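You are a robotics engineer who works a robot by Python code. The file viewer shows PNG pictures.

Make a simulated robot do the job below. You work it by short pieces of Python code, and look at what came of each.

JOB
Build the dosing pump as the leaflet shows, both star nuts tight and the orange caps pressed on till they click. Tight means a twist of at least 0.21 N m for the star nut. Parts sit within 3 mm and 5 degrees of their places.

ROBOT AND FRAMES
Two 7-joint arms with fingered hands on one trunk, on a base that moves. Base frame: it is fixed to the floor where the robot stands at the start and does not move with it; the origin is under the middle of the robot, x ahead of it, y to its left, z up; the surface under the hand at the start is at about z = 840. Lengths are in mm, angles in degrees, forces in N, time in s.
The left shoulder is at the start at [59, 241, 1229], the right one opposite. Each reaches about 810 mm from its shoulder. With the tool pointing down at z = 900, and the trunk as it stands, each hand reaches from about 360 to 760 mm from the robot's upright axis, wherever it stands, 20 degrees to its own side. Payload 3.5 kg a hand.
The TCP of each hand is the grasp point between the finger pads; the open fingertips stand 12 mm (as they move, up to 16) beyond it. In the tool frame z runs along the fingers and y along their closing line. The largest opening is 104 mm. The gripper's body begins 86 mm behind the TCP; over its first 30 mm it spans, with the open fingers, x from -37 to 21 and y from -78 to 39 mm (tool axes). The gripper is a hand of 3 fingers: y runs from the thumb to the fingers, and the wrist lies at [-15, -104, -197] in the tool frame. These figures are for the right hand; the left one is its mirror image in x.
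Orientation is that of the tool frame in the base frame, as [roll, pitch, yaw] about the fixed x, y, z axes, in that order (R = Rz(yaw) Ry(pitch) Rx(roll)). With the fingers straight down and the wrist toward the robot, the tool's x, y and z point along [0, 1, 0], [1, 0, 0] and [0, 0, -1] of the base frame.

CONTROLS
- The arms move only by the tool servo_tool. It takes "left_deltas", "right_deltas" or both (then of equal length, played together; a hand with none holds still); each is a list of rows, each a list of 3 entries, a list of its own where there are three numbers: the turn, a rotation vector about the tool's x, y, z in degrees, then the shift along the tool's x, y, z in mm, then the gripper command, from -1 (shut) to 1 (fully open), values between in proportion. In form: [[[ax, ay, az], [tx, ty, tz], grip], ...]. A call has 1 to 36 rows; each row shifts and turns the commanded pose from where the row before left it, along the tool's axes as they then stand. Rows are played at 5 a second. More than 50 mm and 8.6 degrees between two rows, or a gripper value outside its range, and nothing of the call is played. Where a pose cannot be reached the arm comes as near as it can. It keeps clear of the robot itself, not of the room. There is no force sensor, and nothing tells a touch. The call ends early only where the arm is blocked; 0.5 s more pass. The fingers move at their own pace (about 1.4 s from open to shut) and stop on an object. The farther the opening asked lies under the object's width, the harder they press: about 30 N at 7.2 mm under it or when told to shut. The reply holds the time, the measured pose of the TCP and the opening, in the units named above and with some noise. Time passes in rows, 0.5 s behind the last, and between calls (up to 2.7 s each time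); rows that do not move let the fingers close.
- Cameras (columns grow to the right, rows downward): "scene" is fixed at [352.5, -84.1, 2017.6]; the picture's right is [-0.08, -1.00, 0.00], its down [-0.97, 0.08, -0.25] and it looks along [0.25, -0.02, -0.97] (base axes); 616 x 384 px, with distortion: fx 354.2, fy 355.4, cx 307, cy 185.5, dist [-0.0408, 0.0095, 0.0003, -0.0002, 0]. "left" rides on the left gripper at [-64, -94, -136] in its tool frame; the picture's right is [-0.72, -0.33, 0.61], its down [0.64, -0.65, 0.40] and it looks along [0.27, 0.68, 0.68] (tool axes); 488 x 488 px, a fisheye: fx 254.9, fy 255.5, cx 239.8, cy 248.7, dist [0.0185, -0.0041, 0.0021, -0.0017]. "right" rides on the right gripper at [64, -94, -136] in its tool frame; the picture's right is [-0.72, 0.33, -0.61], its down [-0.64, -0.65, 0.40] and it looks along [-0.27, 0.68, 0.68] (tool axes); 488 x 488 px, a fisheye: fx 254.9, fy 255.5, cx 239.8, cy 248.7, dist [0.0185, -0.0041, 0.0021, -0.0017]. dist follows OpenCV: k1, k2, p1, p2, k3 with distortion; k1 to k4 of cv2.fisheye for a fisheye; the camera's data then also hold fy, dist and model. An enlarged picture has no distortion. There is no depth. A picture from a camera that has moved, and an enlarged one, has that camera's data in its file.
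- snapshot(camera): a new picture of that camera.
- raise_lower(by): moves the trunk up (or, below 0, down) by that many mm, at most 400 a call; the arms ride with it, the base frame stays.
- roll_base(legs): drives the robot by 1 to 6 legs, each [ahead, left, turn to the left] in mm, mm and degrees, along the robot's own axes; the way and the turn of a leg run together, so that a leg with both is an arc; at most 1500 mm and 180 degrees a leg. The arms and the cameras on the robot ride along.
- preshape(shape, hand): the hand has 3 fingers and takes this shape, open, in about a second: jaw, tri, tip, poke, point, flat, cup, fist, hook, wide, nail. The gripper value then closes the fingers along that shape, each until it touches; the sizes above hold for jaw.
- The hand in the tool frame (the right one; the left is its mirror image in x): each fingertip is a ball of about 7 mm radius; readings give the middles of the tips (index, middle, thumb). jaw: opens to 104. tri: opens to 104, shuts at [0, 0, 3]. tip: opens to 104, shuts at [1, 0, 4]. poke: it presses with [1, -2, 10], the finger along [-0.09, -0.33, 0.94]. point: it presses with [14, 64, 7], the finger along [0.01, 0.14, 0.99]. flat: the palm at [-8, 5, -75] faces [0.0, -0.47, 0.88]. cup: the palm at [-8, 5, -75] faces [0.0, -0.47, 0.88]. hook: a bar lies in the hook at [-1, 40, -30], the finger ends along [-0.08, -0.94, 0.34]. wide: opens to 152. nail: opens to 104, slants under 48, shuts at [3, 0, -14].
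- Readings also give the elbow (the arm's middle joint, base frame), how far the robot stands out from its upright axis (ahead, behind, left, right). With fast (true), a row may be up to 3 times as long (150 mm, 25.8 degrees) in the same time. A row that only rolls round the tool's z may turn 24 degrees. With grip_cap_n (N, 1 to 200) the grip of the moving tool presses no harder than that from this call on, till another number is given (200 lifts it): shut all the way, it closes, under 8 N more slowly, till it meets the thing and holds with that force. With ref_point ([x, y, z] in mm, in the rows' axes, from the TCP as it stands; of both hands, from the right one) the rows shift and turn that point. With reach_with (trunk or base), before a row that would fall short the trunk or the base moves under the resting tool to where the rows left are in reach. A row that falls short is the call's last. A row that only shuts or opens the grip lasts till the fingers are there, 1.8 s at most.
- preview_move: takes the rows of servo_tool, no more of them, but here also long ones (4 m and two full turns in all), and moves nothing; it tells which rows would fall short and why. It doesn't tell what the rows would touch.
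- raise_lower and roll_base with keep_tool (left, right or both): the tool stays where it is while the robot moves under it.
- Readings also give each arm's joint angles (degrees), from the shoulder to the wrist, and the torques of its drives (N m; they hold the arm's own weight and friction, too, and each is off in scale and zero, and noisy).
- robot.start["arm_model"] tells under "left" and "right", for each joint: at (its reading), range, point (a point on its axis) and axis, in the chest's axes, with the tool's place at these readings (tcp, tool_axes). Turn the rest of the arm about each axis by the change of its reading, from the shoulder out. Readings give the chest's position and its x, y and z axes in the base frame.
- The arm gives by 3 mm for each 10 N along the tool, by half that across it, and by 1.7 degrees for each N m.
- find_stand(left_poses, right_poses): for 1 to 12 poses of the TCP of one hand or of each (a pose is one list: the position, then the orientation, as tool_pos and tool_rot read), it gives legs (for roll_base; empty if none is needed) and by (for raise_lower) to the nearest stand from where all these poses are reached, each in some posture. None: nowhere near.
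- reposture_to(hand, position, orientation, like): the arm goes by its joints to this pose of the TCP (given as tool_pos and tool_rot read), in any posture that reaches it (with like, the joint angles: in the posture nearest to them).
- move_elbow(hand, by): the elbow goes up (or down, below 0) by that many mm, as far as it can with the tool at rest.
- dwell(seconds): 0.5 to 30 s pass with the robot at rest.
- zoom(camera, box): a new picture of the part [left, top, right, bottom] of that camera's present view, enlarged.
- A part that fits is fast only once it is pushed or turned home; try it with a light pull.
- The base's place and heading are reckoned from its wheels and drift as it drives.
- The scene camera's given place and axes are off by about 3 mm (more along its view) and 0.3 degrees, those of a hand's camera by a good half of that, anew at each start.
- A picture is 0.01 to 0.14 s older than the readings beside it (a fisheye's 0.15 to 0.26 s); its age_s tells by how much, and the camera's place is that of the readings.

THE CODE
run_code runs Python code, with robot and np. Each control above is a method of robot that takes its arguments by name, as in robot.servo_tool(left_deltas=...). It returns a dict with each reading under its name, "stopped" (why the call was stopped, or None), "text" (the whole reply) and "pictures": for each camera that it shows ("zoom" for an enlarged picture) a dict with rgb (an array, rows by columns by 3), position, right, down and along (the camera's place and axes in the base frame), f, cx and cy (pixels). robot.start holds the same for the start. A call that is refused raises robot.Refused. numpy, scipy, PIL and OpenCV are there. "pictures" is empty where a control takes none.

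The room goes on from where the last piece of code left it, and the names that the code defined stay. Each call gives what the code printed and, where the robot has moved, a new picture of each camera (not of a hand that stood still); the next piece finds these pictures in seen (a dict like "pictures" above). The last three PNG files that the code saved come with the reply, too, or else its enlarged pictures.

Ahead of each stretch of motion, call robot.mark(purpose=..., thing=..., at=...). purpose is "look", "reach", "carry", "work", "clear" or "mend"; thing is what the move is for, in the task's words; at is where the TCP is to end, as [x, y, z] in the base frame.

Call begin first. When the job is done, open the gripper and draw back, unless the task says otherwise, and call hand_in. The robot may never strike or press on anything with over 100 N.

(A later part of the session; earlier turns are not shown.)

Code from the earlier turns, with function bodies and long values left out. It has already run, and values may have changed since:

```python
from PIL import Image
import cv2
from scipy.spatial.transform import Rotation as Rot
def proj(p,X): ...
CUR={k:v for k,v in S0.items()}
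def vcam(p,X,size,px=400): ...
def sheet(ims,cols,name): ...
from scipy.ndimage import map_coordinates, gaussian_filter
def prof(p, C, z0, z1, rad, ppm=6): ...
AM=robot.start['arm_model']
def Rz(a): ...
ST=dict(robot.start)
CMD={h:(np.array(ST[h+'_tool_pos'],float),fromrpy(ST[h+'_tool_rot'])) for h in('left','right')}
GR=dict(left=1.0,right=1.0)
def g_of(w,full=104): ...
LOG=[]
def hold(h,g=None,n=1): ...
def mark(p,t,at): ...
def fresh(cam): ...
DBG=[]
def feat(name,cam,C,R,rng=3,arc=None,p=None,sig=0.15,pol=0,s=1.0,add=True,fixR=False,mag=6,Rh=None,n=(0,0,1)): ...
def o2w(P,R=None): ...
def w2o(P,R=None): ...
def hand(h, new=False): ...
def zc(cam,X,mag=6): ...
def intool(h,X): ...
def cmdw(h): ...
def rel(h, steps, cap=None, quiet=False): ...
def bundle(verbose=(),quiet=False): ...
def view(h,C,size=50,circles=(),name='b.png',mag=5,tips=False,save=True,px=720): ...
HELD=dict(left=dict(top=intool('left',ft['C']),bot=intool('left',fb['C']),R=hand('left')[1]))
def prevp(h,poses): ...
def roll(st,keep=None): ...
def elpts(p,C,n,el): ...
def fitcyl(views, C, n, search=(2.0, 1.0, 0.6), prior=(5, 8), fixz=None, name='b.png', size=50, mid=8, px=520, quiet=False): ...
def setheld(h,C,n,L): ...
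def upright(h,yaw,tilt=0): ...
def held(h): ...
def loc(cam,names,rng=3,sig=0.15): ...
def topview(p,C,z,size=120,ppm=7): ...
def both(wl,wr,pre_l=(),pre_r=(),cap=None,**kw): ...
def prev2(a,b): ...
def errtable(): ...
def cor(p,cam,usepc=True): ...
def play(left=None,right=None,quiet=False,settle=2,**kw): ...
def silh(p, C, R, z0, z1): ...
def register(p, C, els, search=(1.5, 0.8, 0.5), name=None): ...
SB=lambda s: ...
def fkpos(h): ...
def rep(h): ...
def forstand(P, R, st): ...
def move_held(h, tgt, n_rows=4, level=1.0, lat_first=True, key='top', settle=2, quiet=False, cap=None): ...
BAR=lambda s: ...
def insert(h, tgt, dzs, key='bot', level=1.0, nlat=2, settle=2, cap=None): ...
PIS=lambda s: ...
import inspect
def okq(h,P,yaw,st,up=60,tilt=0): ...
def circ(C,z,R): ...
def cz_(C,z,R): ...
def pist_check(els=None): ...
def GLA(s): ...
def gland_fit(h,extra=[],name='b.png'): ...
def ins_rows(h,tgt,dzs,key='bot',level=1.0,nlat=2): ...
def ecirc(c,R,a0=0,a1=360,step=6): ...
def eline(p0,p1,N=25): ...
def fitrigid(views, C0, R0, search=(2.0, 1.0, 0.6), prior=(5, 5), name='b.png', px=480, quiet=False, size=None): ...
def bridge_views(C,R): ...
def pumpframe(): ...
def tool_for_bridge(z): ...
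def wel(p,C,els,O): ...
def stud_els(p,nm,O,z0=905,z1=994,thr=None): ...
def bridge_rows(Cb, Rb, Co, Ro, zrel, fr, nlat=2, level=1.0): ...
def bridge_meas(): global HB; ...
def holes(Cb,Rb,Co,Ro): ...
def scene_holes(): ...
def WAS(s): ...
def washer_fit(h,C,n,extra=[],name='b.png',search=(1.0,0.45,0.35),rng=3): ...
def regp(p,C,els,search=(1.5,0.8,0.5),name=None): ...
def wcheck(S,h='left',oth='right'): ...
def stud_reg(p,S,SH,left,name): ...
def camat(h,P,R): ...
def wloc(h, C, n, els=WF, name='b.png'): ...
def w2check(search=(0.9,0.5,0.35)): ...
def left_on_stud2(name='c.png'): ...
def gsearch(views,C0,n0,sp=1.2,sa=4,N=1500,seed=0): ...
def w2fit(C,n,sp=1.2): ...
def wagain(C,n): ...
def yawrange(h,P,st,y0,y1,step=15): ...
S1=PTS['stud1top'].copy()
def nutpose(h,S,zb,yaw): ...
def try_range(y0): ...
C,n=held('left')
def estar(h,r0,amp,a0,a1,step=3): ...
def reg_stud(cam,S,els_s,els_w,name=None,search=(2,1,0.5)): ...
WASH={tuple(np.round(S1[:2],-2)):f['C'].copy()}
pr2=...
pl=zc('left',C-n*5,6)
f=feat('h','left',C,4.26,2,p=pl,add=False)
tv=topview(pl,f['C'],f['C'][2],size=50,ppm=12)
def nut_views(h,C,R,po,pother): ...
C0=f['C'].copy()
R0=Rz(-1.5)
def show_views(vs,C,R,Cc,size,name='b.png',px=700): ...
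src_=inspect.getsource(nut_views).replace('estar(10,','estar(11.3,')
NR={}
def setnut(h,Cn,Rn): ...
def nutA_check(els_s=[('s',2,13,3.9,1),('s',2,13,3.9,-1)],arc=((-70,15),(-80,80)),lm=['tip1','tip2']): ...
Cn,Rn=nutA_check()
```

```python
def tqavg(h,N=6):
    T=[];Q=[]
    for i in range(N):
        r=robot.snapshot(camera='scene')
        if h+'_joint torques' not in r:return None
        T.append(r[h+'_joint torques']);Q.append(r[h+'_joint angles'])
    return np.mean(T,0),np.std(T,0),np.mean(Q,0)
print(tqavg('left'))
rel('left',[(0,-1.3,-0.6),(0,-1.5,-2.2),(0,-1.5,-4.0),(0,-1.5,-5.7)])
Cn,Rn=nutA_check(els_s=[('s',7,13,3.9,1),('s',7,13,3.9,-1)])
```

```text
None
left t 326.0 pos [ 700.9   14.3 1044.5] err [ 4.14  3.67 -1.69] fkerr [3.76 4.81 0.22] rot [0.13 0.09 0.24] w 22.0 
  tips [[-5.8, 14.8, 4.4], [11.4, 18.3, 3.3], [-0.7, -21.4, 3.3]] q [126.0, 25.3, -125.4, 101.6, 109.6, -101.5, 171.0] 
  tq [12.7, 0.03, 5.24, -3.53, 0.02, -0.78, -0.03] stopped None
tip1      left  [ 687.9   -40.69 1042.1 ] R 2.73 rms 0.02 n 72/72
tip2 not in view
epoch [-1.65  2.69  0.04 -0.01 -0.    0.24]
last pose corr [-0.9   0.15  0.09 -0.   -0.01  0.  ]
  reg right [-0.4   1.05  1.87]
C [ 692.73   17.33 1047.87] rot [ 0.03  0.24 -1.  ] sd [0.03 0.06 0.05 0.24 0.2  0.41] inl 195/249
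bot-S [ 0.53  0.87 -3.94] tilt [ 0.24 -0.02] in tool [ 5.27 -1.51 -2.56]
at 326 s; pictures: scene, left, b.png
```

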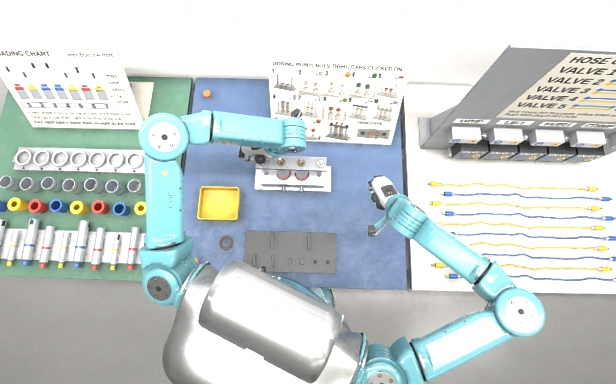

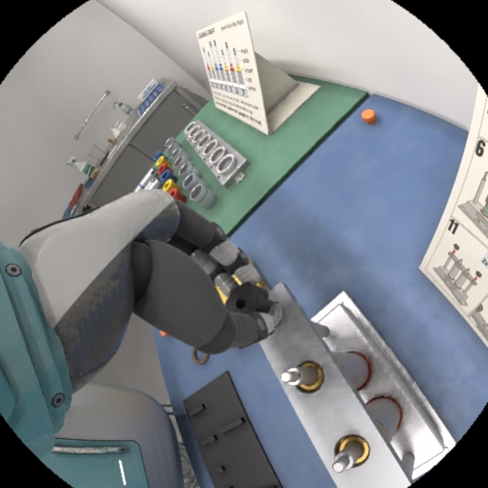

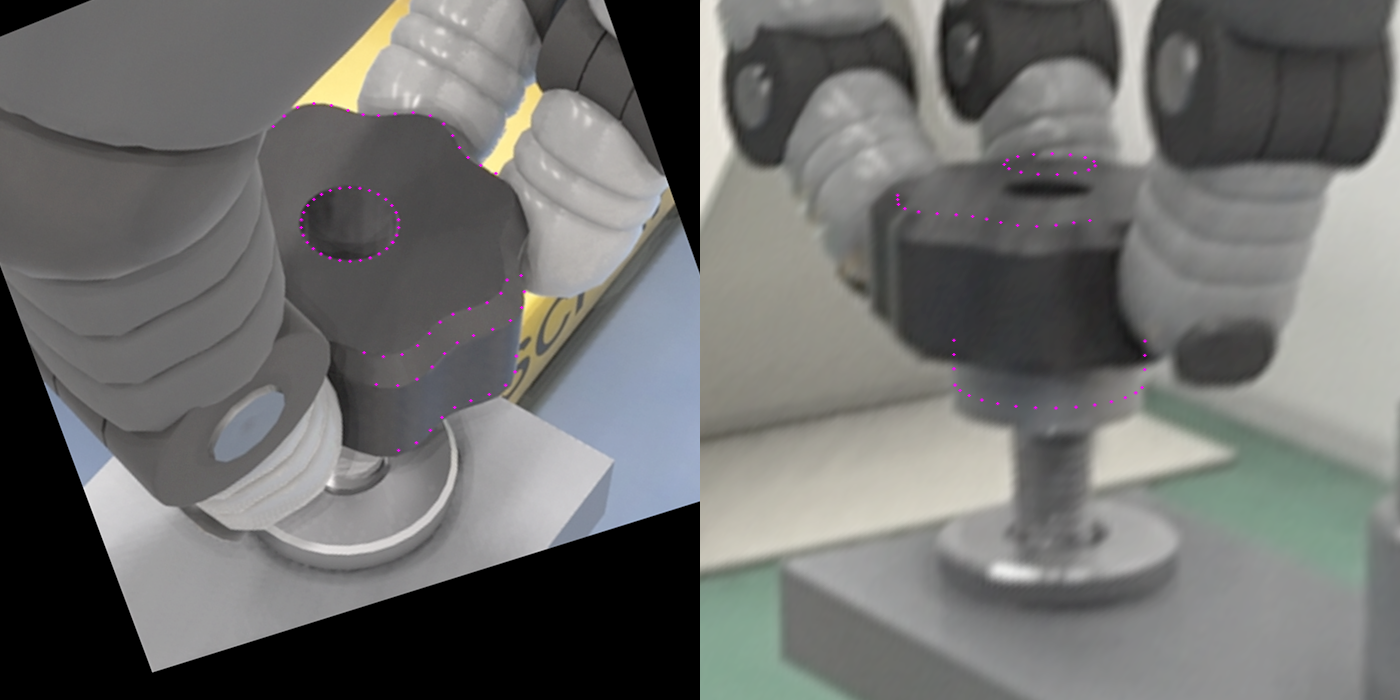

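```python
rel('left',[(-0.2,-0.3,-2.0),(-0.3,-0.5,-4.0),(-0.3,-0.5,-5.0)])
def side(S,cam='right',name='a.png',own='left'):
    fresh(cam);fresh(own)
    p=zc(cam,S,6);im=prof(p,S,1000,1060,30,ppm=11)
    im=np.clip(255*(im/255.)**0.7,0,255).astype(np.uint8)
    q=vcam(zc(own,S+[0,0,5],5),S+[0,0,5],66,660)['rgb'];q=np.clip(255*(q/255.)**0.7,0,255).astype(np.uint8)
    sheet([im,cv2.resize(q,im.shape[1::-1])],2,name)
side(S1)
```

```text
left t 327.1 pos [ 701.    13.5 1039.7] err [ 4.55  3.37 -1.49] fkerr [ 3.91  4.37 -0.5 ] rot [0.45 0.14 0.13] w 22.0 
  tips [[-5.8, 14.8, 4.4], [11.4, 18.3, 3.3], [-0.7, -21.4, 3.3]] q [125.3, 25.0, -125.6, 101.5, 109.2, -101.0, 171.3] 
  tq [13.03, 0.89, 5.38, -3.26, -0.01, -0.61, 0.03] stopped None
at 327 s; pictures: scene, left, a.png
```

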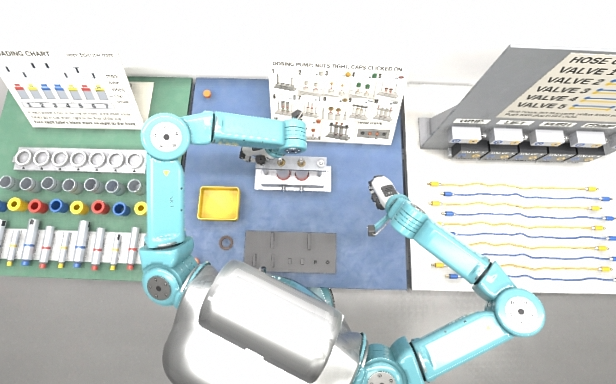

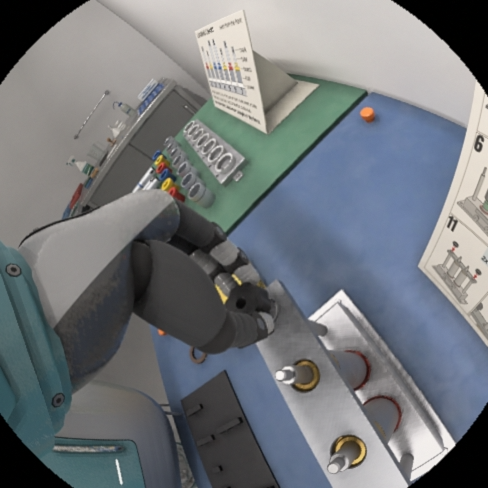

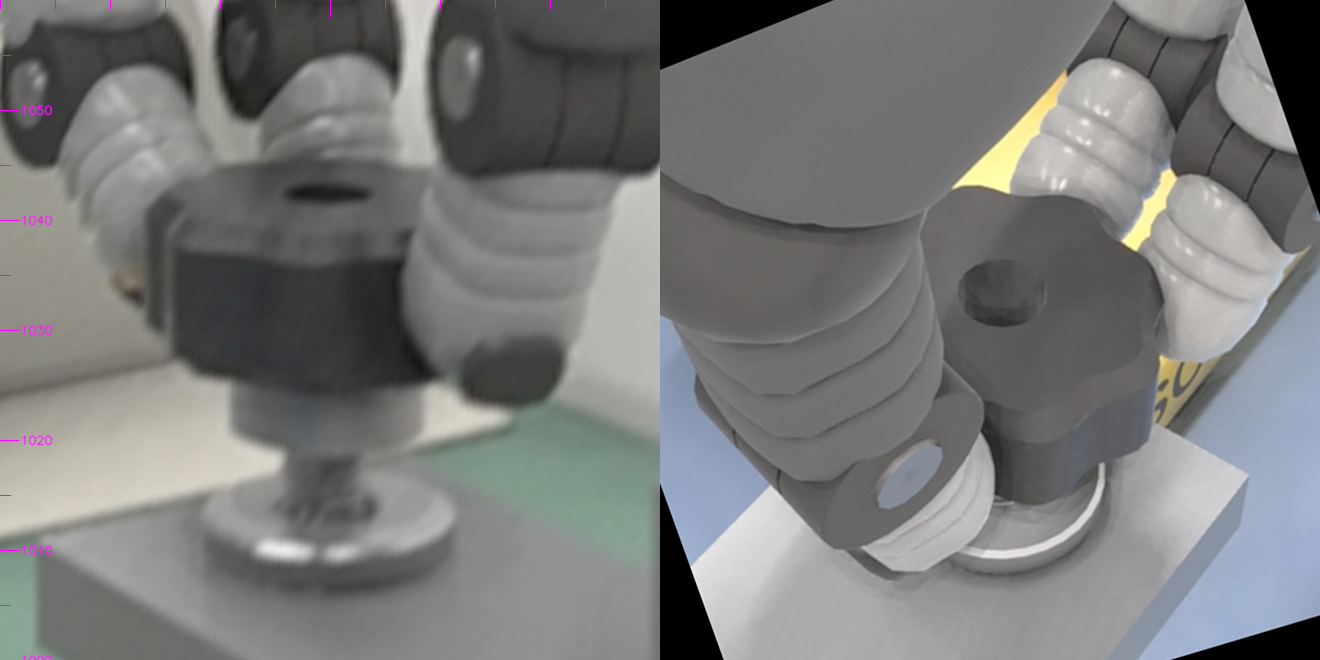

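```python
rel('left',[(-0.1,0,-2.0),(-0.2,0,-4.0)])
side(S1)
```

```text
left t 328.1 pos [ 700.    14.1 1037.5] err [3.75 3.97 0.31] fkerr [3.63 4.09 1.25] rot [0.53 0.02 0.23] w 21.6 
  tips [[-5.8, 14.8, 4.4], [11.3, 18.7, 2.8], [0.2, -20.2, 3.3]] q [125.0, 24.9, -125.6, 101.6, 109.0, -100.8, 171.7] 
  tq [11.6, -0.45, 5.42, -2.76, 0.42, 0.04, -0.05] stopped None
at 328 s; pictures: scene, a.png
```

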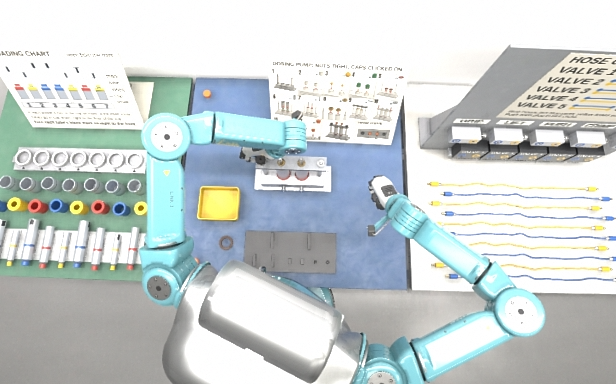

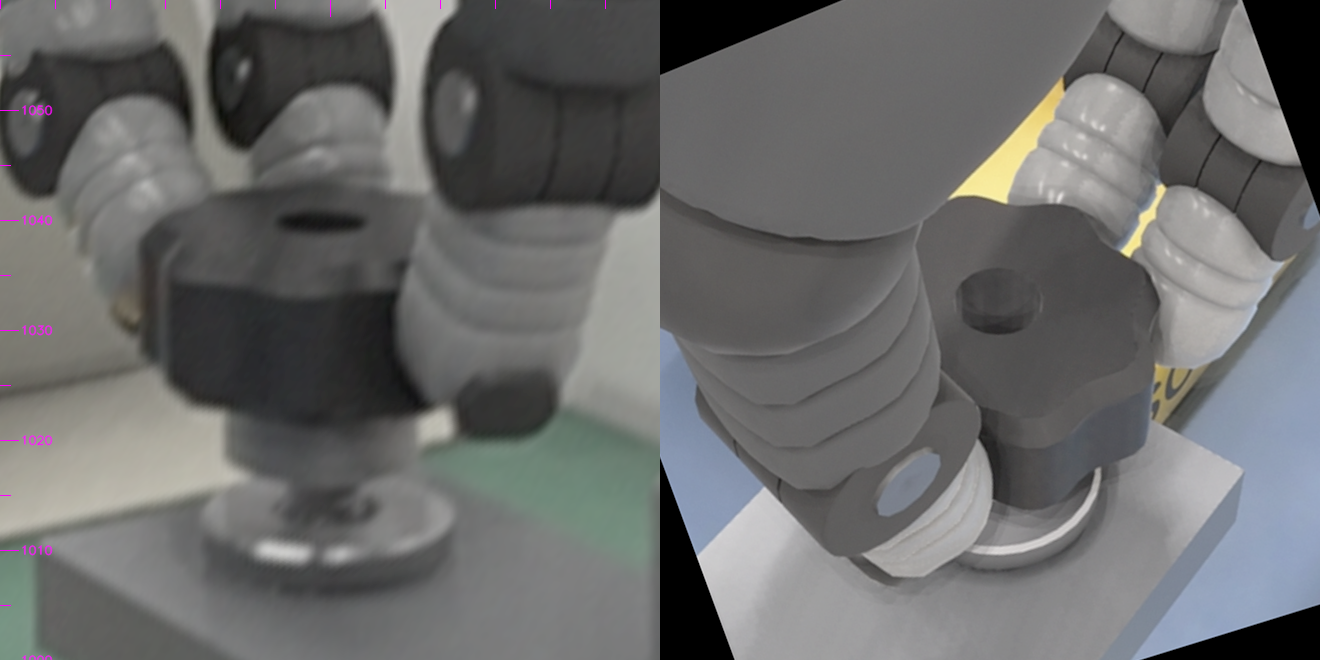

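```python
def turn_rows(h,ang,dz,step=15,shift=(0,0),ease=True):
    # clockwise (seen from above) about the held nut's own axis, which stays upright
    Pc,Rc=cmdw(h);A=Pc+Rc@HELD[h]['top'];N=int(np.ceil(abs(ang)/step))+(1 if ease and abs(ang)>2*step else 0)
    w=np.ones(N)
    if ease and N>2:w[0]=w[-1]=0.5
    ts=np.cumsum(w)/w.sum();ps=[]
    for t in ts:
        R=Rz(-ang*t)@Rc;ps.append(w2o(A+np.array([shift[0],shift[1],-dz])*t-R@HELD[h]['top'],R)+(GR[h],))
    return ps
def yawof(h):R=cmdw(h)[1];return np.degrees(np.arctan2(R[1,1],R[0,1]))
a=turn_rows('left',120,1.0,shift=(0.5,0.3));print(len(a),prevp('left',a))
mark('work','first star nut',o2w(a[-1][0]))
try:
    play(left=a,settle=2)
except robot.Refused as e:print('refused',e)
print(yawof('left'),ST['left_elbow']);side(S1)
```

```text
9 every row is in reach
left t 330.7 pos [ 691.4    8.3 1037.5] err [2.3  3.32 1.31] fkerr [3.07 3.22 0.61] rot [ 0.07 -0.09  0.24] w 23.7 
  tips [[-6.6, 14.5, 3.2], [9.7, 17.2, 2.8], [0.1, -20.2, 3.0]] q [126.5, 62.0, -122.2, 135.2, 61.4, -61.1, 69.4] 
  tq [10.06, -1.06, 5.9, -2.97, -0.68, -0.2, -0.07] stopped None
-39.98329520778362 [626.3, 356.3, 1295.3]
at 331 s; pictures: scene, left, a.png
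```

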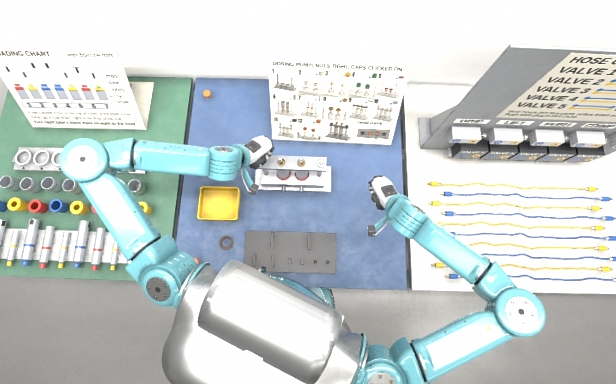

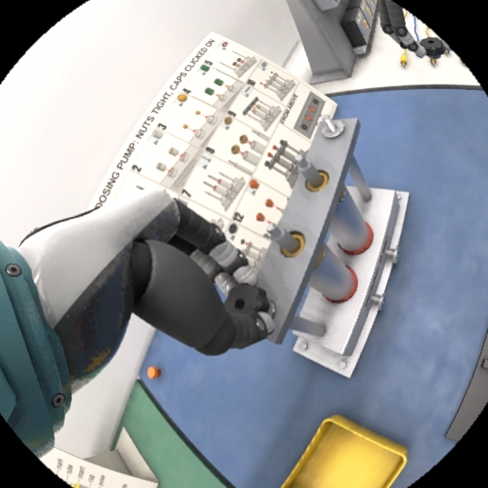

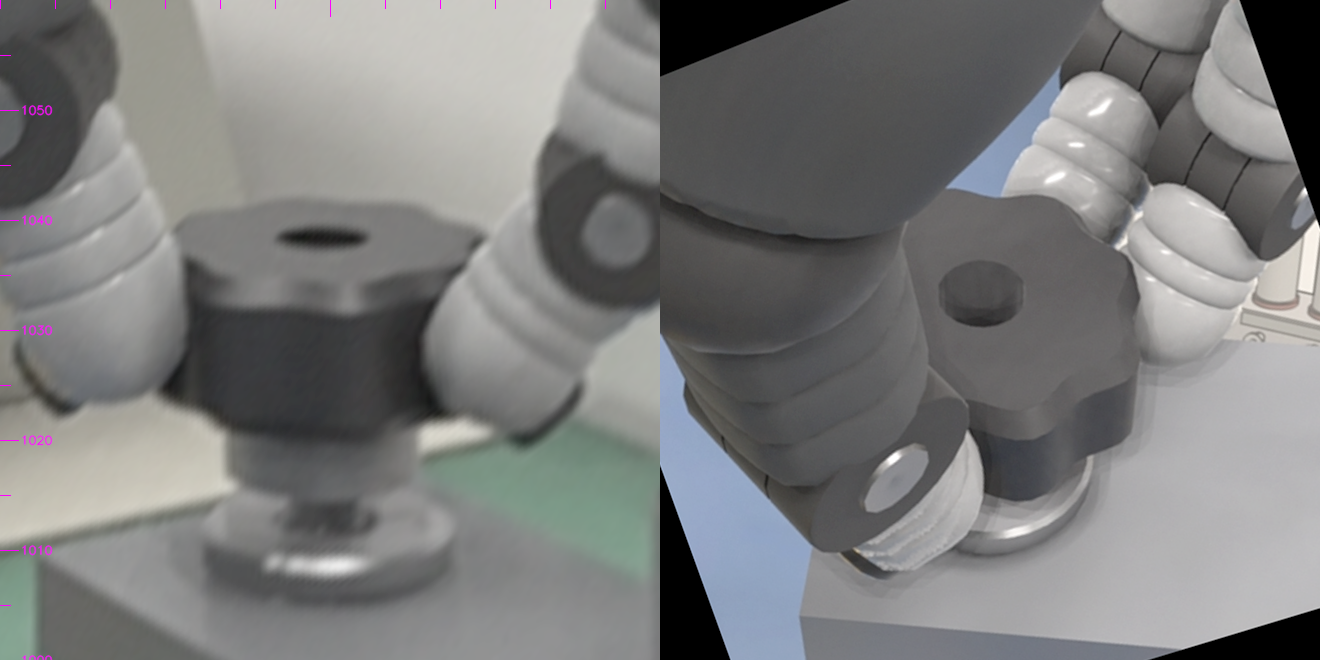

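```python
FZ={}
def frozen(cam,S,key):
    # the other camera stands still: keep its first pose, so that pictures compare exactly
    if key not in FZ:
        p0=cor(CUR[cam],cam);uv=proj(p0,np.array([S+[0,0,-5]]))[0];box=[int(round(uv[0]-40)),int(round(uv[1]-40))];box=[max(0,box[0]),max(0,box[1])];box+=[box[0]+80,box[1]+80]
        FZ[key]=(box,cor(robot.zoom(camera=cam,box=box)['pictures']['zoom'],cam),[])
    box,p0,hist=FZ[key];p=dict(p0);p['rgb']=robot.zoom(camera=cam,box=box)['pictures']['zoom']['rgb'];p.pop('f32',None);p.pop('img',None)
    im=prof(p,S,1003,1050,22,ppm=10);im=np.clip(255*(im/255.)**0.6,0,255).astype(np.uint8);hist.append(im)
    return hist
frozen('right',S1,'A')
a=turn_rows('left',110,0.7);print(len(a),prevp('left',a))
play(left=a,settle=2);print(yawof('left'),ST['left_elbow'])
h_=frozen('right',S1,'A');sheet(h_[-4:],len(h_[-4:]),'a.png')
```

```text
9 every row is in reach
left t 333.0 pos [ 690.1   18.1 1036.2] err [2.61 4.38 0.71] fkerr [2.6  4.67 1.28] rot [-0.04  0.23  0.14] w 22.8 
  tips [[-4.8, 15.0, 4.1], [9.7, 17.2, 2.8], [0.1, -20.2, 3.0]] q [112.8, 52.9, -110.8, 95.4, 135.6, -77.7, -88.7] 
  tq [10.77, -0.98, 6.41, -1.95, 0.5, 0.67, -0.11] stopped None
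-149.9832952077836 [657.0, 303.2, 1272.2]
at 333 s; pictures: scene, left, a.png
```

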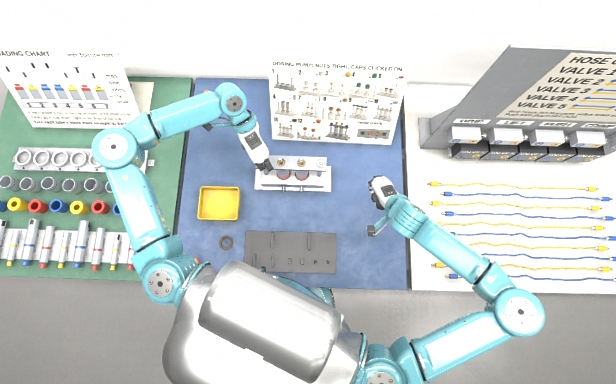

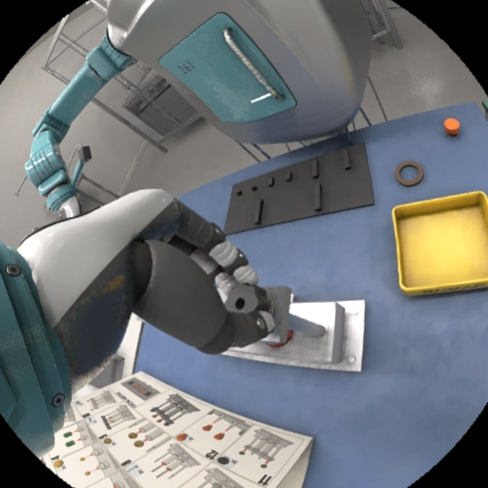

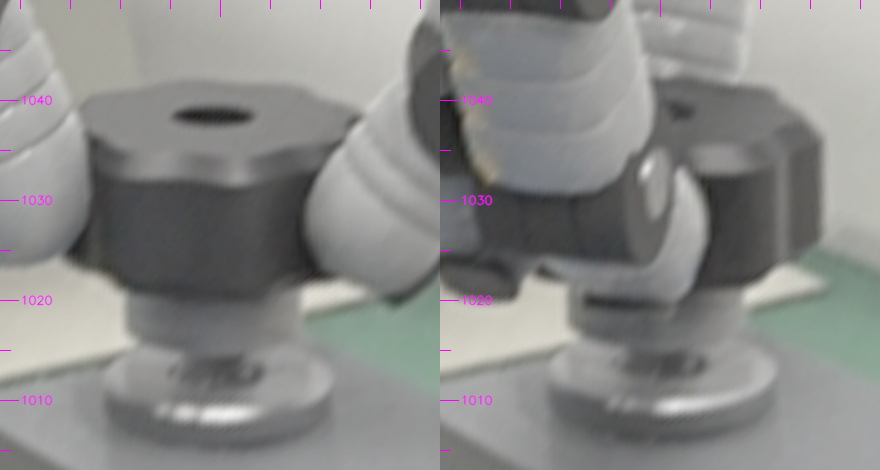

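```python
a=turn_rows('left',100,0.35,step=18);print(len(a),prevp('left',a))
play(left=a,settle=2);print(yawof('left'),ST['left_elbow'])
h_=frozen('right',S1,'A');sheet(h_[-4:],len(h_[-4:]),'a.png')
```

```text
7 every row is in reach
left t 334.9 pos [ 699.6   17.6 1036.5] err [3.83 4.54 1.36] fkerr [ 5.12  3.99 -0.15] rot [0.09 0.37 0.34] w 22.9 
  tips [[-4.8, 15.0, 4.1], [9.7, 17.2, 2.8], [-0.2, -20.3, 3.0]] q [112.3, 30.1, -111.5, 90.2, 114.3, -111.8, -165.3] 
  tq [12.93, -0.36, 5.43, -1.66, 0.68, -0.02, -0.14] stopped None
110.0167047922164 [670.9, 186.8, 1293.4]
at 335 s; pictures: scene, left, a.png
```

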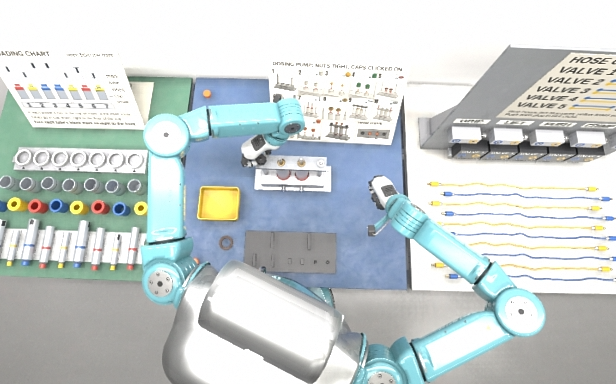

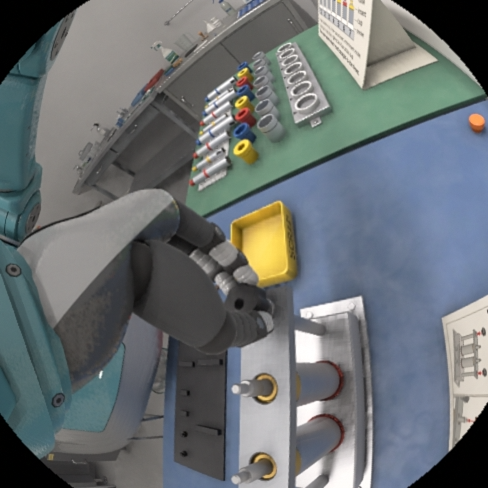

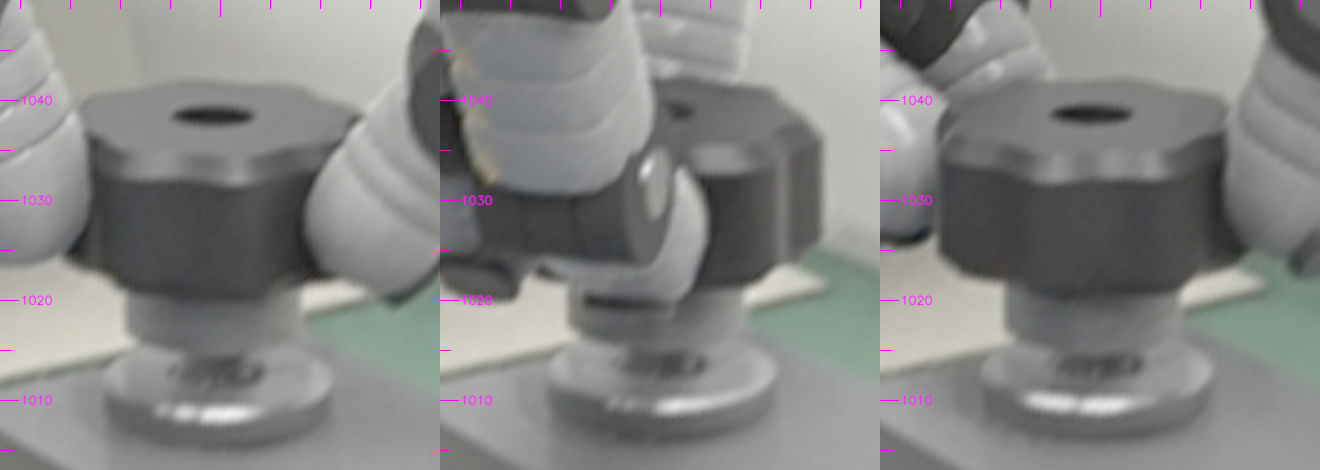

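```python
def windback(h,ang,newax,width=48,step=22,dz=0.0,shift=(0,0)):
    Pc,Rc=cmdw(h);old=HELD[h]['top'].copy();A=Pc+Rc@old;N=int(np.ceil(ang/step))+1;w=np.ones(N);w[0]=w[-1]=0.5;ts=np.cumsum(w)/w.sum();g=g_of(width)
    new=np.array([newax[0],newax[1],old[2]]);ps=hold(h,g,1)
    for k,t in enumerate(ts):
        R=Rz(ang*t)@Rc;u=min(1,(k+1)/3);o=old+(new-old)*u;ps.append(w2o(A+np.array([shift[0],shift[1],dz])*t-R@o,R)+(g,))
    HELD[h]['top']=new;HELD[h]['bot']=new-21*HELD[h]['n'];return ps
a=windback('left',326,(3.2,-0.6),dz=0.8,shift=(-0.3,-0.3));print(len(a),prevp('left',a))
mark('work','first star nut',o2w(a[-1][0]))
try:play(left=a,settle=2)
except robot.Refused as e:print('refused',e)
print(yawof('left'),ST['left_elbow'])
h_=frozen('right',S1,'A');sheet(h_[-4:],len(h_[-4:]),'a.png')
DBG.clear();fresh('left');loc('left',['tip1','tip2'],rng=3);bundle([],True)
f=feat('h','left',S1+[0,0,8.5],4.26,3,add=False);print(f['C']-S1,intool('left',S1+[0,0,8.5]));view('left',S1+[0,0,5],80,name='b.png')
```

```text
17 every row is in reach
left t 340.1 pos [ 696.3   11.5 1036.8] err [2.06 2.12 0.81] fkerr [2.8  2.98 0.16] rot [0.09 0.3  0.44] w 47.1 
  tips [[-5.8, 31.2, 4.2], [11.1, 30.7, 3.9], [-0.1, -31.9, 3.6]] q [123.4, 26.4, -122.8, 103.5, 105.9, -102.2, 170.3] 
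  tq [12.55, 0.45, 5.08, -2.83, -0.1, -0.69, -0.03] stopped None
76.01670479221642 [655.1, 176.7, 1335.9]
tip1      left  [ 686.31  -39.51 1041.99] R 2.71 rms 0.01 n 72/72
tip2      left  [ 680.57 -100.35 1042.11] R 2.71 rms 0.02 n 72/72
epoch [-1.62  2.61  0.1  -0.   -0.    0.24]
last pose corr [ 0.29 -0.27 -0.67 -0.    0.   -0.  ]
h         left  [ 692.41   16.61 1039.31] R 4.33 rms 0.09 n 55/64
[0.3  0.13 8.5 ] [ 3.46  1.25 -1.94]
at 340 s; pictures: scene, left, a.png, b.png
```

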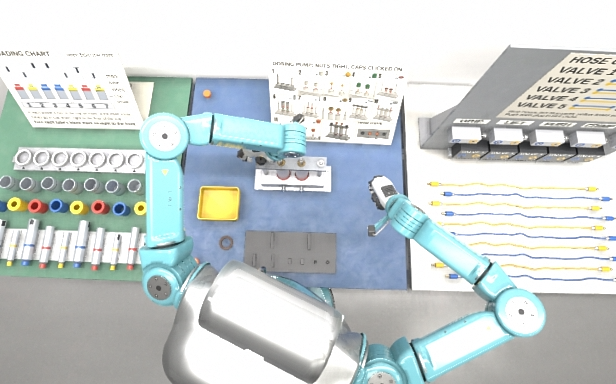

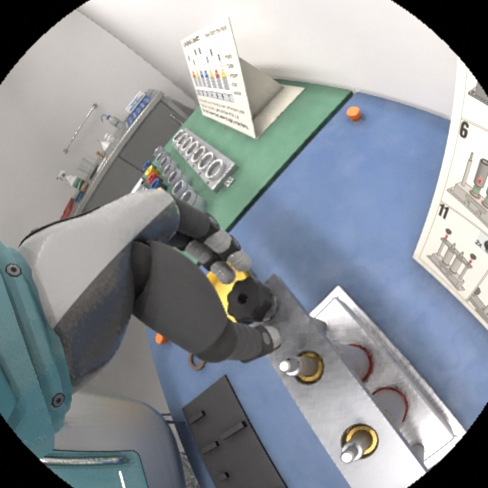

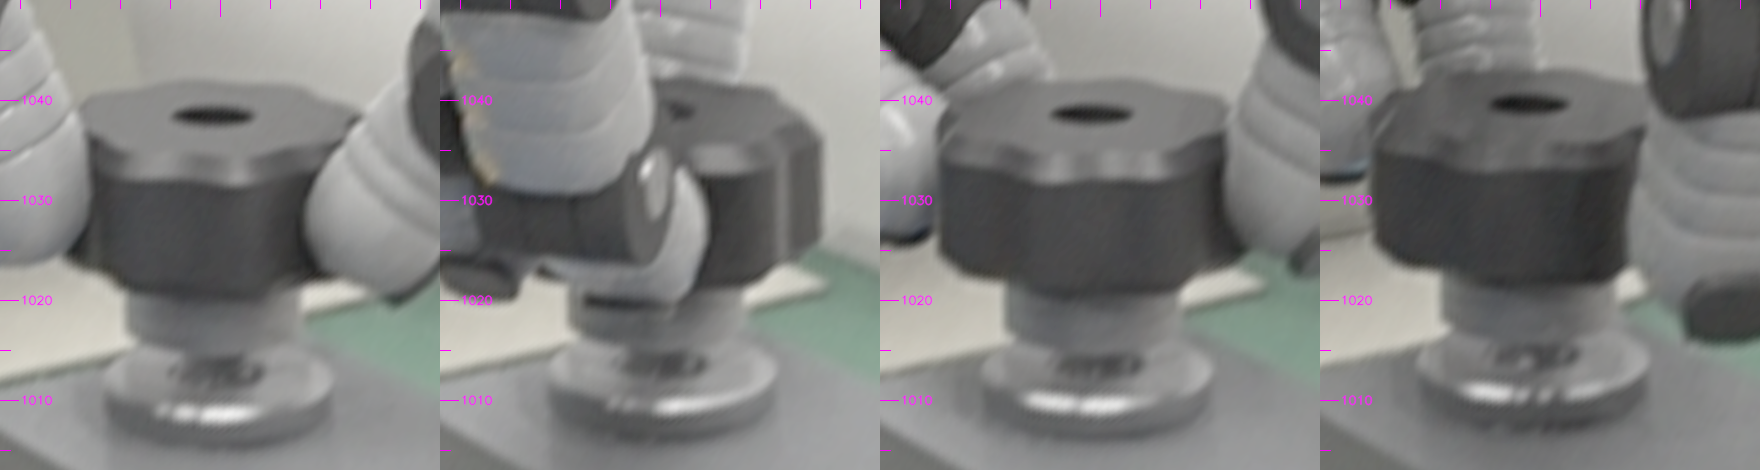

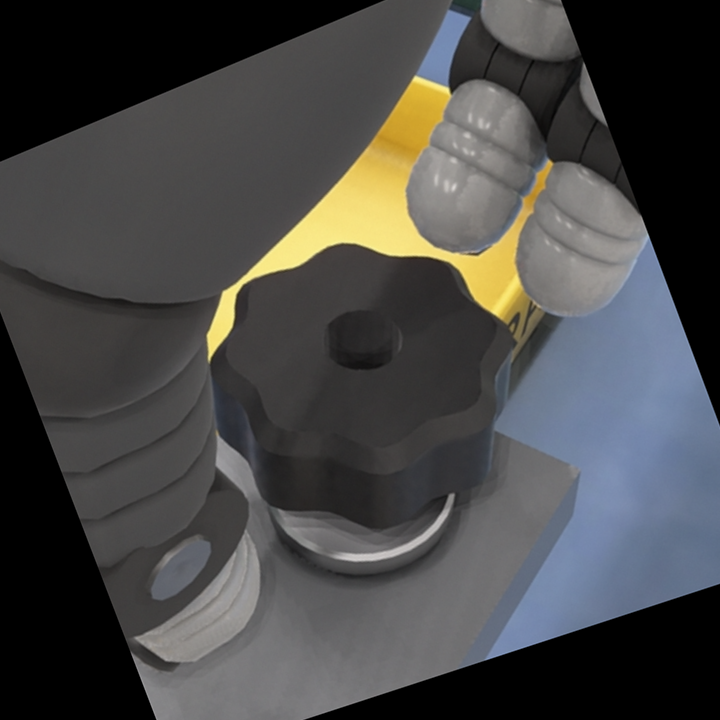

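```python
def gapmeas(im):
    g=gaussian_filter(im.astype(float).mean(2),1.5)
    sub=g[70:190,185:240].mean(1);k=np.argmin(sub);w=np.clip(np.median(sub)-sub[max(0,k-12):k+13],0,None)**2;yh=70+max(0,k-12)+(w*np.arange(len(w))).sum()/w.sum()
    col=g[380:430,175:265].mean(1);k2=np.argmax(col);w=np.clip(col[max(0,k2-8):k2+9]-np.median(col),0,None)**2;yw=380+max(0,k2-8)+(w*np.arange(len(w))).sum()/w.sum()
    return round(yh,1),round(yw,1),round((yw-yh)/10,2)
print([gapmeas(i) for i in h_])
def stroke(h,ang,dz,pre_shift=(0,0,0),step=22,cap=15,shift=(0,0)):
    Pc,Rc=cmdw(h);P1=Pc+Rc@np.array(pre_shift,float);p0=w2o(P1,Rc)
    ps=([p0+(GR[h],)] if np.any(pre_shift) else [])+[p0+(-1,)]
    sv=CMD[h],GR[h];CMD[h]=p0;GR[h]=-1
    try:ps+=turn_rows(h,ang,dz,step=step,shift=shift)
    finally:CMD[h],GR[h]=sv
    return play(**{h:ps},settle=2,grip_cap_n=cap)
stroke('left',326,1.5,pre_shift=(0,1.6,0.6),shift=(0,0));print(yawof('left'))
h_=frozen('right',S1,'A');sheet(h_[-3:],len(h_[-3:]),'a.png');print([gapmeas(i) for i in h_])
```

```text
[(np.float64(115.7), np.float64(412.9), np.float64(29.72)), (np.float64(150.6), np.float64(403.9), np.float64(25.34)), (np.float64(114.0), np.float64(403.7), np.float64(28.97)), (np.float64(104.1), np.float64(391.8), np.float64(28.77))]
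left t 345.1 pos [ 698.9   16.  1035. ] err [4.69 3.25 1.13] fkerr [5.02 2.78 1.5 ] rot [0.01 0.02 0.24] w 23.3 
  tips [[-6.0, 16.9, 2.8], [10.7, 18.8, 3.5], [-0.5, -20.4, 3.2]] q [112.5, 30.2, -111.2, 90.9, 114.3, -111.6, -164.6] 
  tq [13.32, 0.07, 5.74, -1.41, 1.03, -0.61, -0.09] stopped None
110.0237541083668
[(np.float64(115.7), np.float64(412.9), np.float64(29.72)), (np.float64(150.6), np.float64(403.9), np.float64(25.34)), (np.float64(114.0), np.float64(403.7), np.float64(28.97)), (np.float64(104.1), np.float64(391.8), np.float64(28.77)), (np.float64(125.8), np.float64(404.7), np.float64(27.89))]
at 345 s; pictures: scene, left, a.png
```

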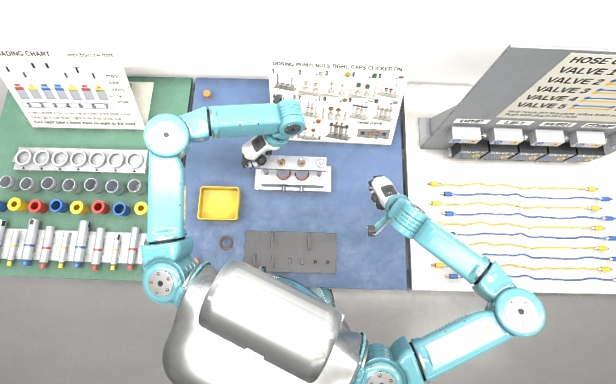

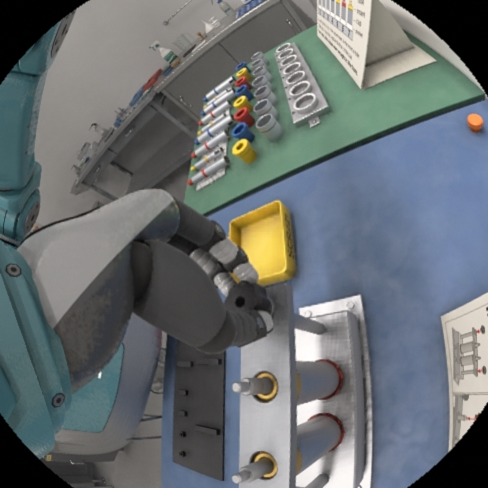

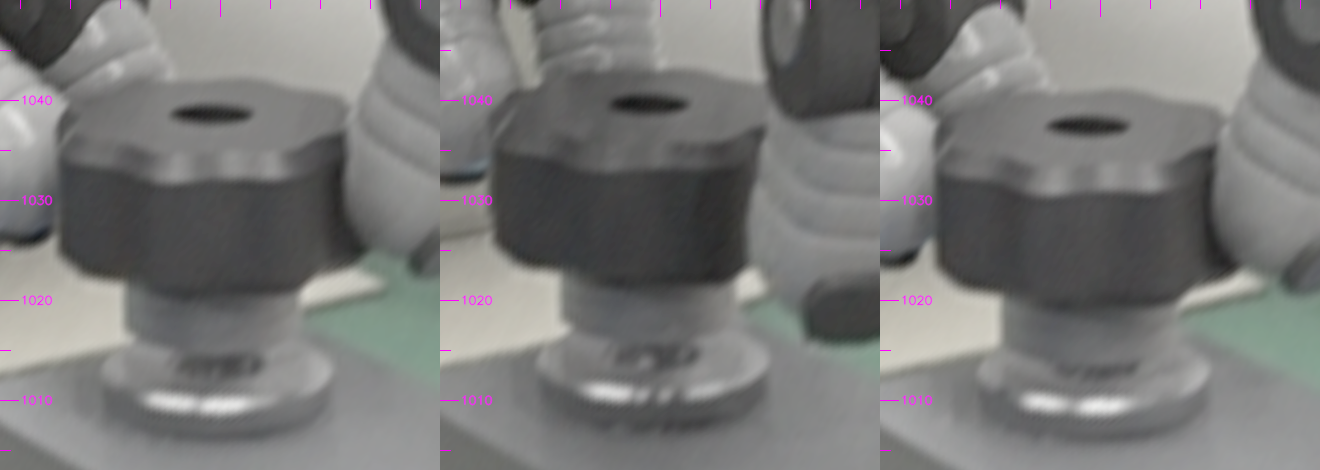

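```python
def cycle(h,back,ang,ax,step=22,cap=15,dz=None,up=0.3,shift=(0,0)):
    ps=windback(h,back,ax,dz=up,step=step,shift=shift);e=ps[-1];ps+=[(e[0],e[1],-1)]
    sv=CMD[h],GR[h];CMD[h]=(e[0],e[1]);GR[h]=-1
    try:ps+=turn_rows(h,ang,(ang*1.25/360+up) if dz is None else dz,step=step)
    finally:CMD[h],GR[h]=sv
    return play(**{h:ps},settle=2,grip_cap_n=cap)
for i in range(2):
    r=cycle('left',326,326,(3.2,-0.6));h_=frozen('right',S1,'A');print(yawof('left'),gapmeas(h_[-1]))
    if r['stopped']:break
sheet(h_[-3:],len(h_[-3:]),'a.png')
```

```text
left t 355.1 pos [ 698.2   15.7 1032.4] err [ 3.99  2.95 -0.33] fkerr [4.44 3.35 0.64] rot [-0.15  0.17  0.04] w 25.2 
  tips [[-6.0, 16.9, 2.8], [10.3, 17.6, 3.1], [-1.1, -20.5, 3.8]] q [113.7, 29.8, -113.3, 91.1, 115.2, -110.2, -165.4] 
  tq [12.57, 0.05, 5.95, -1.74, 1.24, -0.92, -0.16] stopped None
110.0237541083668 (np.float64(139.0), np.float64(407.1), np.float64(26.81))
left t 365.7 pos [ 698.5   17.2 1031.9] err [4.29 4.45 0.3 ] fkerr [3.31 5.08 0.97] rot [0.07 0.15 0.34] w 24.2 
  tips [[-7.3, 15.5, 3.0], [10.3, 17.6, 3.1], [0.3, -20.8, 1.8]] q [112.1, 29.9, -112.3, 90.8, 114.3, -110.6, -164.9] 
  tq [15.49, 0.88, 6.83, -1.98, 0.76, -1.24, 0.0] stopped None
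110.0237541083668 (np.float64(147.8), np.float64(405.2), np.float64(25.75))
at 366 s; pictures: scene, left, a.png
```

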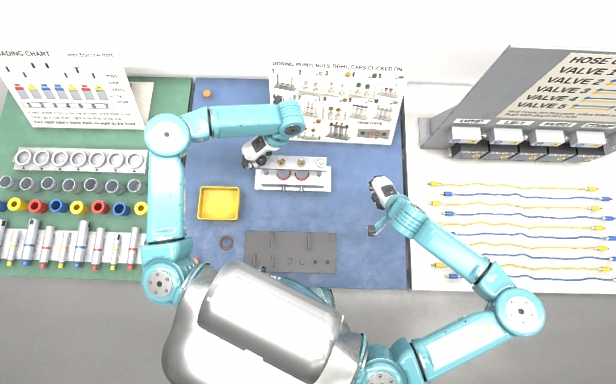

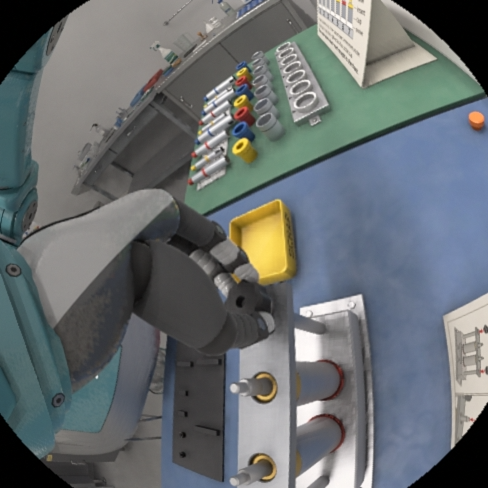

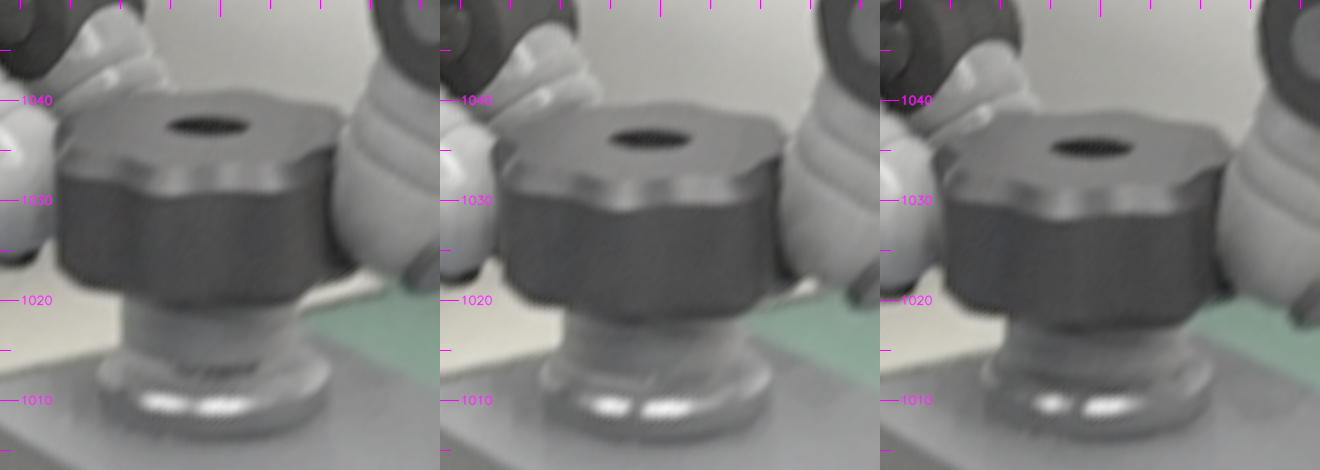

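```python
def wrist_axes(h,q):
    # axes and points of all joints, and the tool, in the tool frame
    m=AM[h];R=np.eye(3);t=np.zeros(3);A=[];P=[]
    for i in range(7):
        a=R@m['A'][i];p=R@m['P'][i]+t;A.append(a);P.append(p)
        Ri=Rot.from_rotvec(a/np.linalg.norm(a)*np.radians(q[i]-m['at'][i])).as_matrix();R=Ri@R;t=Ri@(t-p)+p
    tcp=R@np.array(m['tcp'])+t;Rt=R@np.array(m['tool_axes']).T
    return np.array(A)@Rt,(np.array(P)-tcp)@Rt
A_,P_=wrist_axes('left',ST['left_joint angles']);print(np.round(A_,2),np.round(P_))
print(len([l for l in LOG if l[0]=='left']),len([l for l in LOG if l[0]=='right']))
```

```text
[[ 0.75 -0.66  0.03]
 [ 0.2   0.19 -0.96]
 [ 0.92  0.3   0.25]
 [-0.31  0.18  0.93]
 [-0.24  0.93 -0.26]
 [ 0.97  0.21 -0.16]
 [-0.   -0.6  -0.8 ]] [[ 295.  236. -193.]
 [ 245.  281. -195.]
 [ 161.  254. -217.]
 [ -26.  164. -263.]
 [ -31.   72. -247.]
 [  15. -105. -197.]
 [  15.  -71. -153.]]
80 58
at 366 s; pictures: none, as the robot has not moved
```

```python
def twist_raw(h,q,tq):
    A,P=wrist_axes(h,q);W=np.linalg.inv(A[4:7]);r=np.array([3 if h=='left' else -3,-1,5])-P[5];r/=np.linalg.norm(r);c=r@W/r[2]
    return c@np.array(tq[4:7]),c,W@np.array(tq[4:7])
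TW0={}
for h in('left','right'):
    rows=[]
    for i,l in enumerate(LOG):
        if l[0]==h and l[1][1][2,2]<-0.997:
            t,c,M=twist_raw(h,l[3],l[4]);rows.append((i,t,*c,*M))
    rows=np.array(rows);free=rows[:-9] if h=='left' else rows
    print(h,'n',len(free),'mean',free[:,1].mean(),'sd',free[:,1].std(),'median',np.median(free[:,1]),'M',np.median(free[:,5:],0));TW0[h]=np.median(free[:,1])
    print(np.round(rows[-14:],2))
```

```text
left n 65 mean 0.008389165692988962 sd 0.03686929236675905 median 0.005503965555058617 M [-0.42 -0.06 -0.01]
[[121.    -0.04   0.23   0.13  -1.27  -0.45  -0.1   -0.01]
 [123.     0.07   0.24   0.13  -1.3   -0.4   -0.22   0.16]
 [125.    -0.04  -0.21  -0.03  -1.16  -0.73   0.05  -0.11]
 [127.     0.03  -0.2   -0.03  -1.15  -0.62   0.01  -0.01]
 [128.     0.05  -0.2   -0.03  -1.15  -0.77   0.13  -0.06]
 [129.    -0.01  -0.2   -0.03  -1.15  -0.6    0.05  -0.08]
 [130.    -0.03  -0.2   -0.03  -1.14   0.1    0.36  -0.21]
 [131.     0.03   0.01   0.2   -1.11  -0.62   0.4   -0.21]
 [132.     0.03   0.07  -0.19  -1.12  -0.55   0.59  -0.31]
 [133.     0.04  -0.18  -0.11  -1.18  -0.19   0.6   -0.28]
 [134.     0.07  -0.2   -0.03  -1.15  -0.7    0.03   0.02]
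 [135.    -0.02  -0.18  -0.11  -1.17  -0.87   0.75  -0.45]
 [136.     0.06  -0.18  -0.11  -1.17  -1.21   0.89  -0.47]
 [137.    -0.    -0.18  -0.11  -1.17  -1.41   0.37  -0.28]]
right n 51 mean 0.13485952021119452 sd 0.029815114979368333 median 0.13593354533565283 M [-0.8  -0.02  0.19]
[[109.     0.11  -0.04   0.2    1.13  -0.8    0.04   0.13]
 [110.     0.11  -0.04   0.2    1.13  -0.84   0.06   0.13]
 [111.     0.16  -0.04   0.2    1.13  -0.72   0.13   0.14]
 [112.     0.17  -0.07   0.19   1.14  -0.89   0.01   0.22]
 [113.     0.2   -0.2    0.12   1.23  -0.7   -0.05   0.26]
 [114.     0.15  -0.21   0.12   1.23  -0.72  -0.03   0.21]
 [115.     0.15  -0.21   0.12   1.23  -0.65  -0.06   0.22]
 [116.     0.12  -0.21   0.12   1.23  -0.68  -0.04   0.18]
 [117.     0.13  -0.21   0.12   1.24  -0.64   0.34  -0.01]
 [118.     0.14  -0.21   0.12   1.24  -0.67  -0.02   0.19]
 [120.     0.16   0.01   0.2    1.1   -0.78   0.06   0.18]
 [122.     0.11  -0.08   0.2    1.16  -0.89  -0.02   0.18]
 [124.     0.14  -0.08   0.2    1.17  -0.96  -0.02   0.21]
 [126.     0.15  -0.11   0.18   1.18  -0.91  -0.06   0.23]]
at 366 s; pictures: none, as the robot has not moved
```

```python
def twist_now(h):return twist_raw(h,ST[h+'_joint angles'],ST[h+'_joint torques'])[0]-TW0[h]
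r=cycle('left',326,240,(3.2,-0.6),dz=1.5);h_=frozen('right',S1,'A');print(yawof('left'),gapmeas(h_[-1]),'twist',twist_now('left'))
sheet(h_[-3:],len(h_[-3:]),'a.png')
```

```text
left t 374.8 pos [ 693.    17.1 1031.6] err [2.96 3.06 1.2 ] fkerr [ 3.2   3.06 -0.3 ] rot [-0.23  0.37  0.23] w 23.8 
  tips [[-5.9, 16.6, 3.5], [10.3, 17.6, 3.1], [-1.9, -20.1, 3.9]] q [104.4, 49.1, -101.0, 90.0, 131.7, -88.5, -98.0] 
  tq [12.13, -0.82, 6.44, -0.8, 1.3, -0.39, -0.02] stopped None
-163.97624589163314 (np.float64(157.5), np.float64(408.9), np.float64(25.14)) twist 0.1367965874742908
at 375 s; pictures: scene, left, a.png
```

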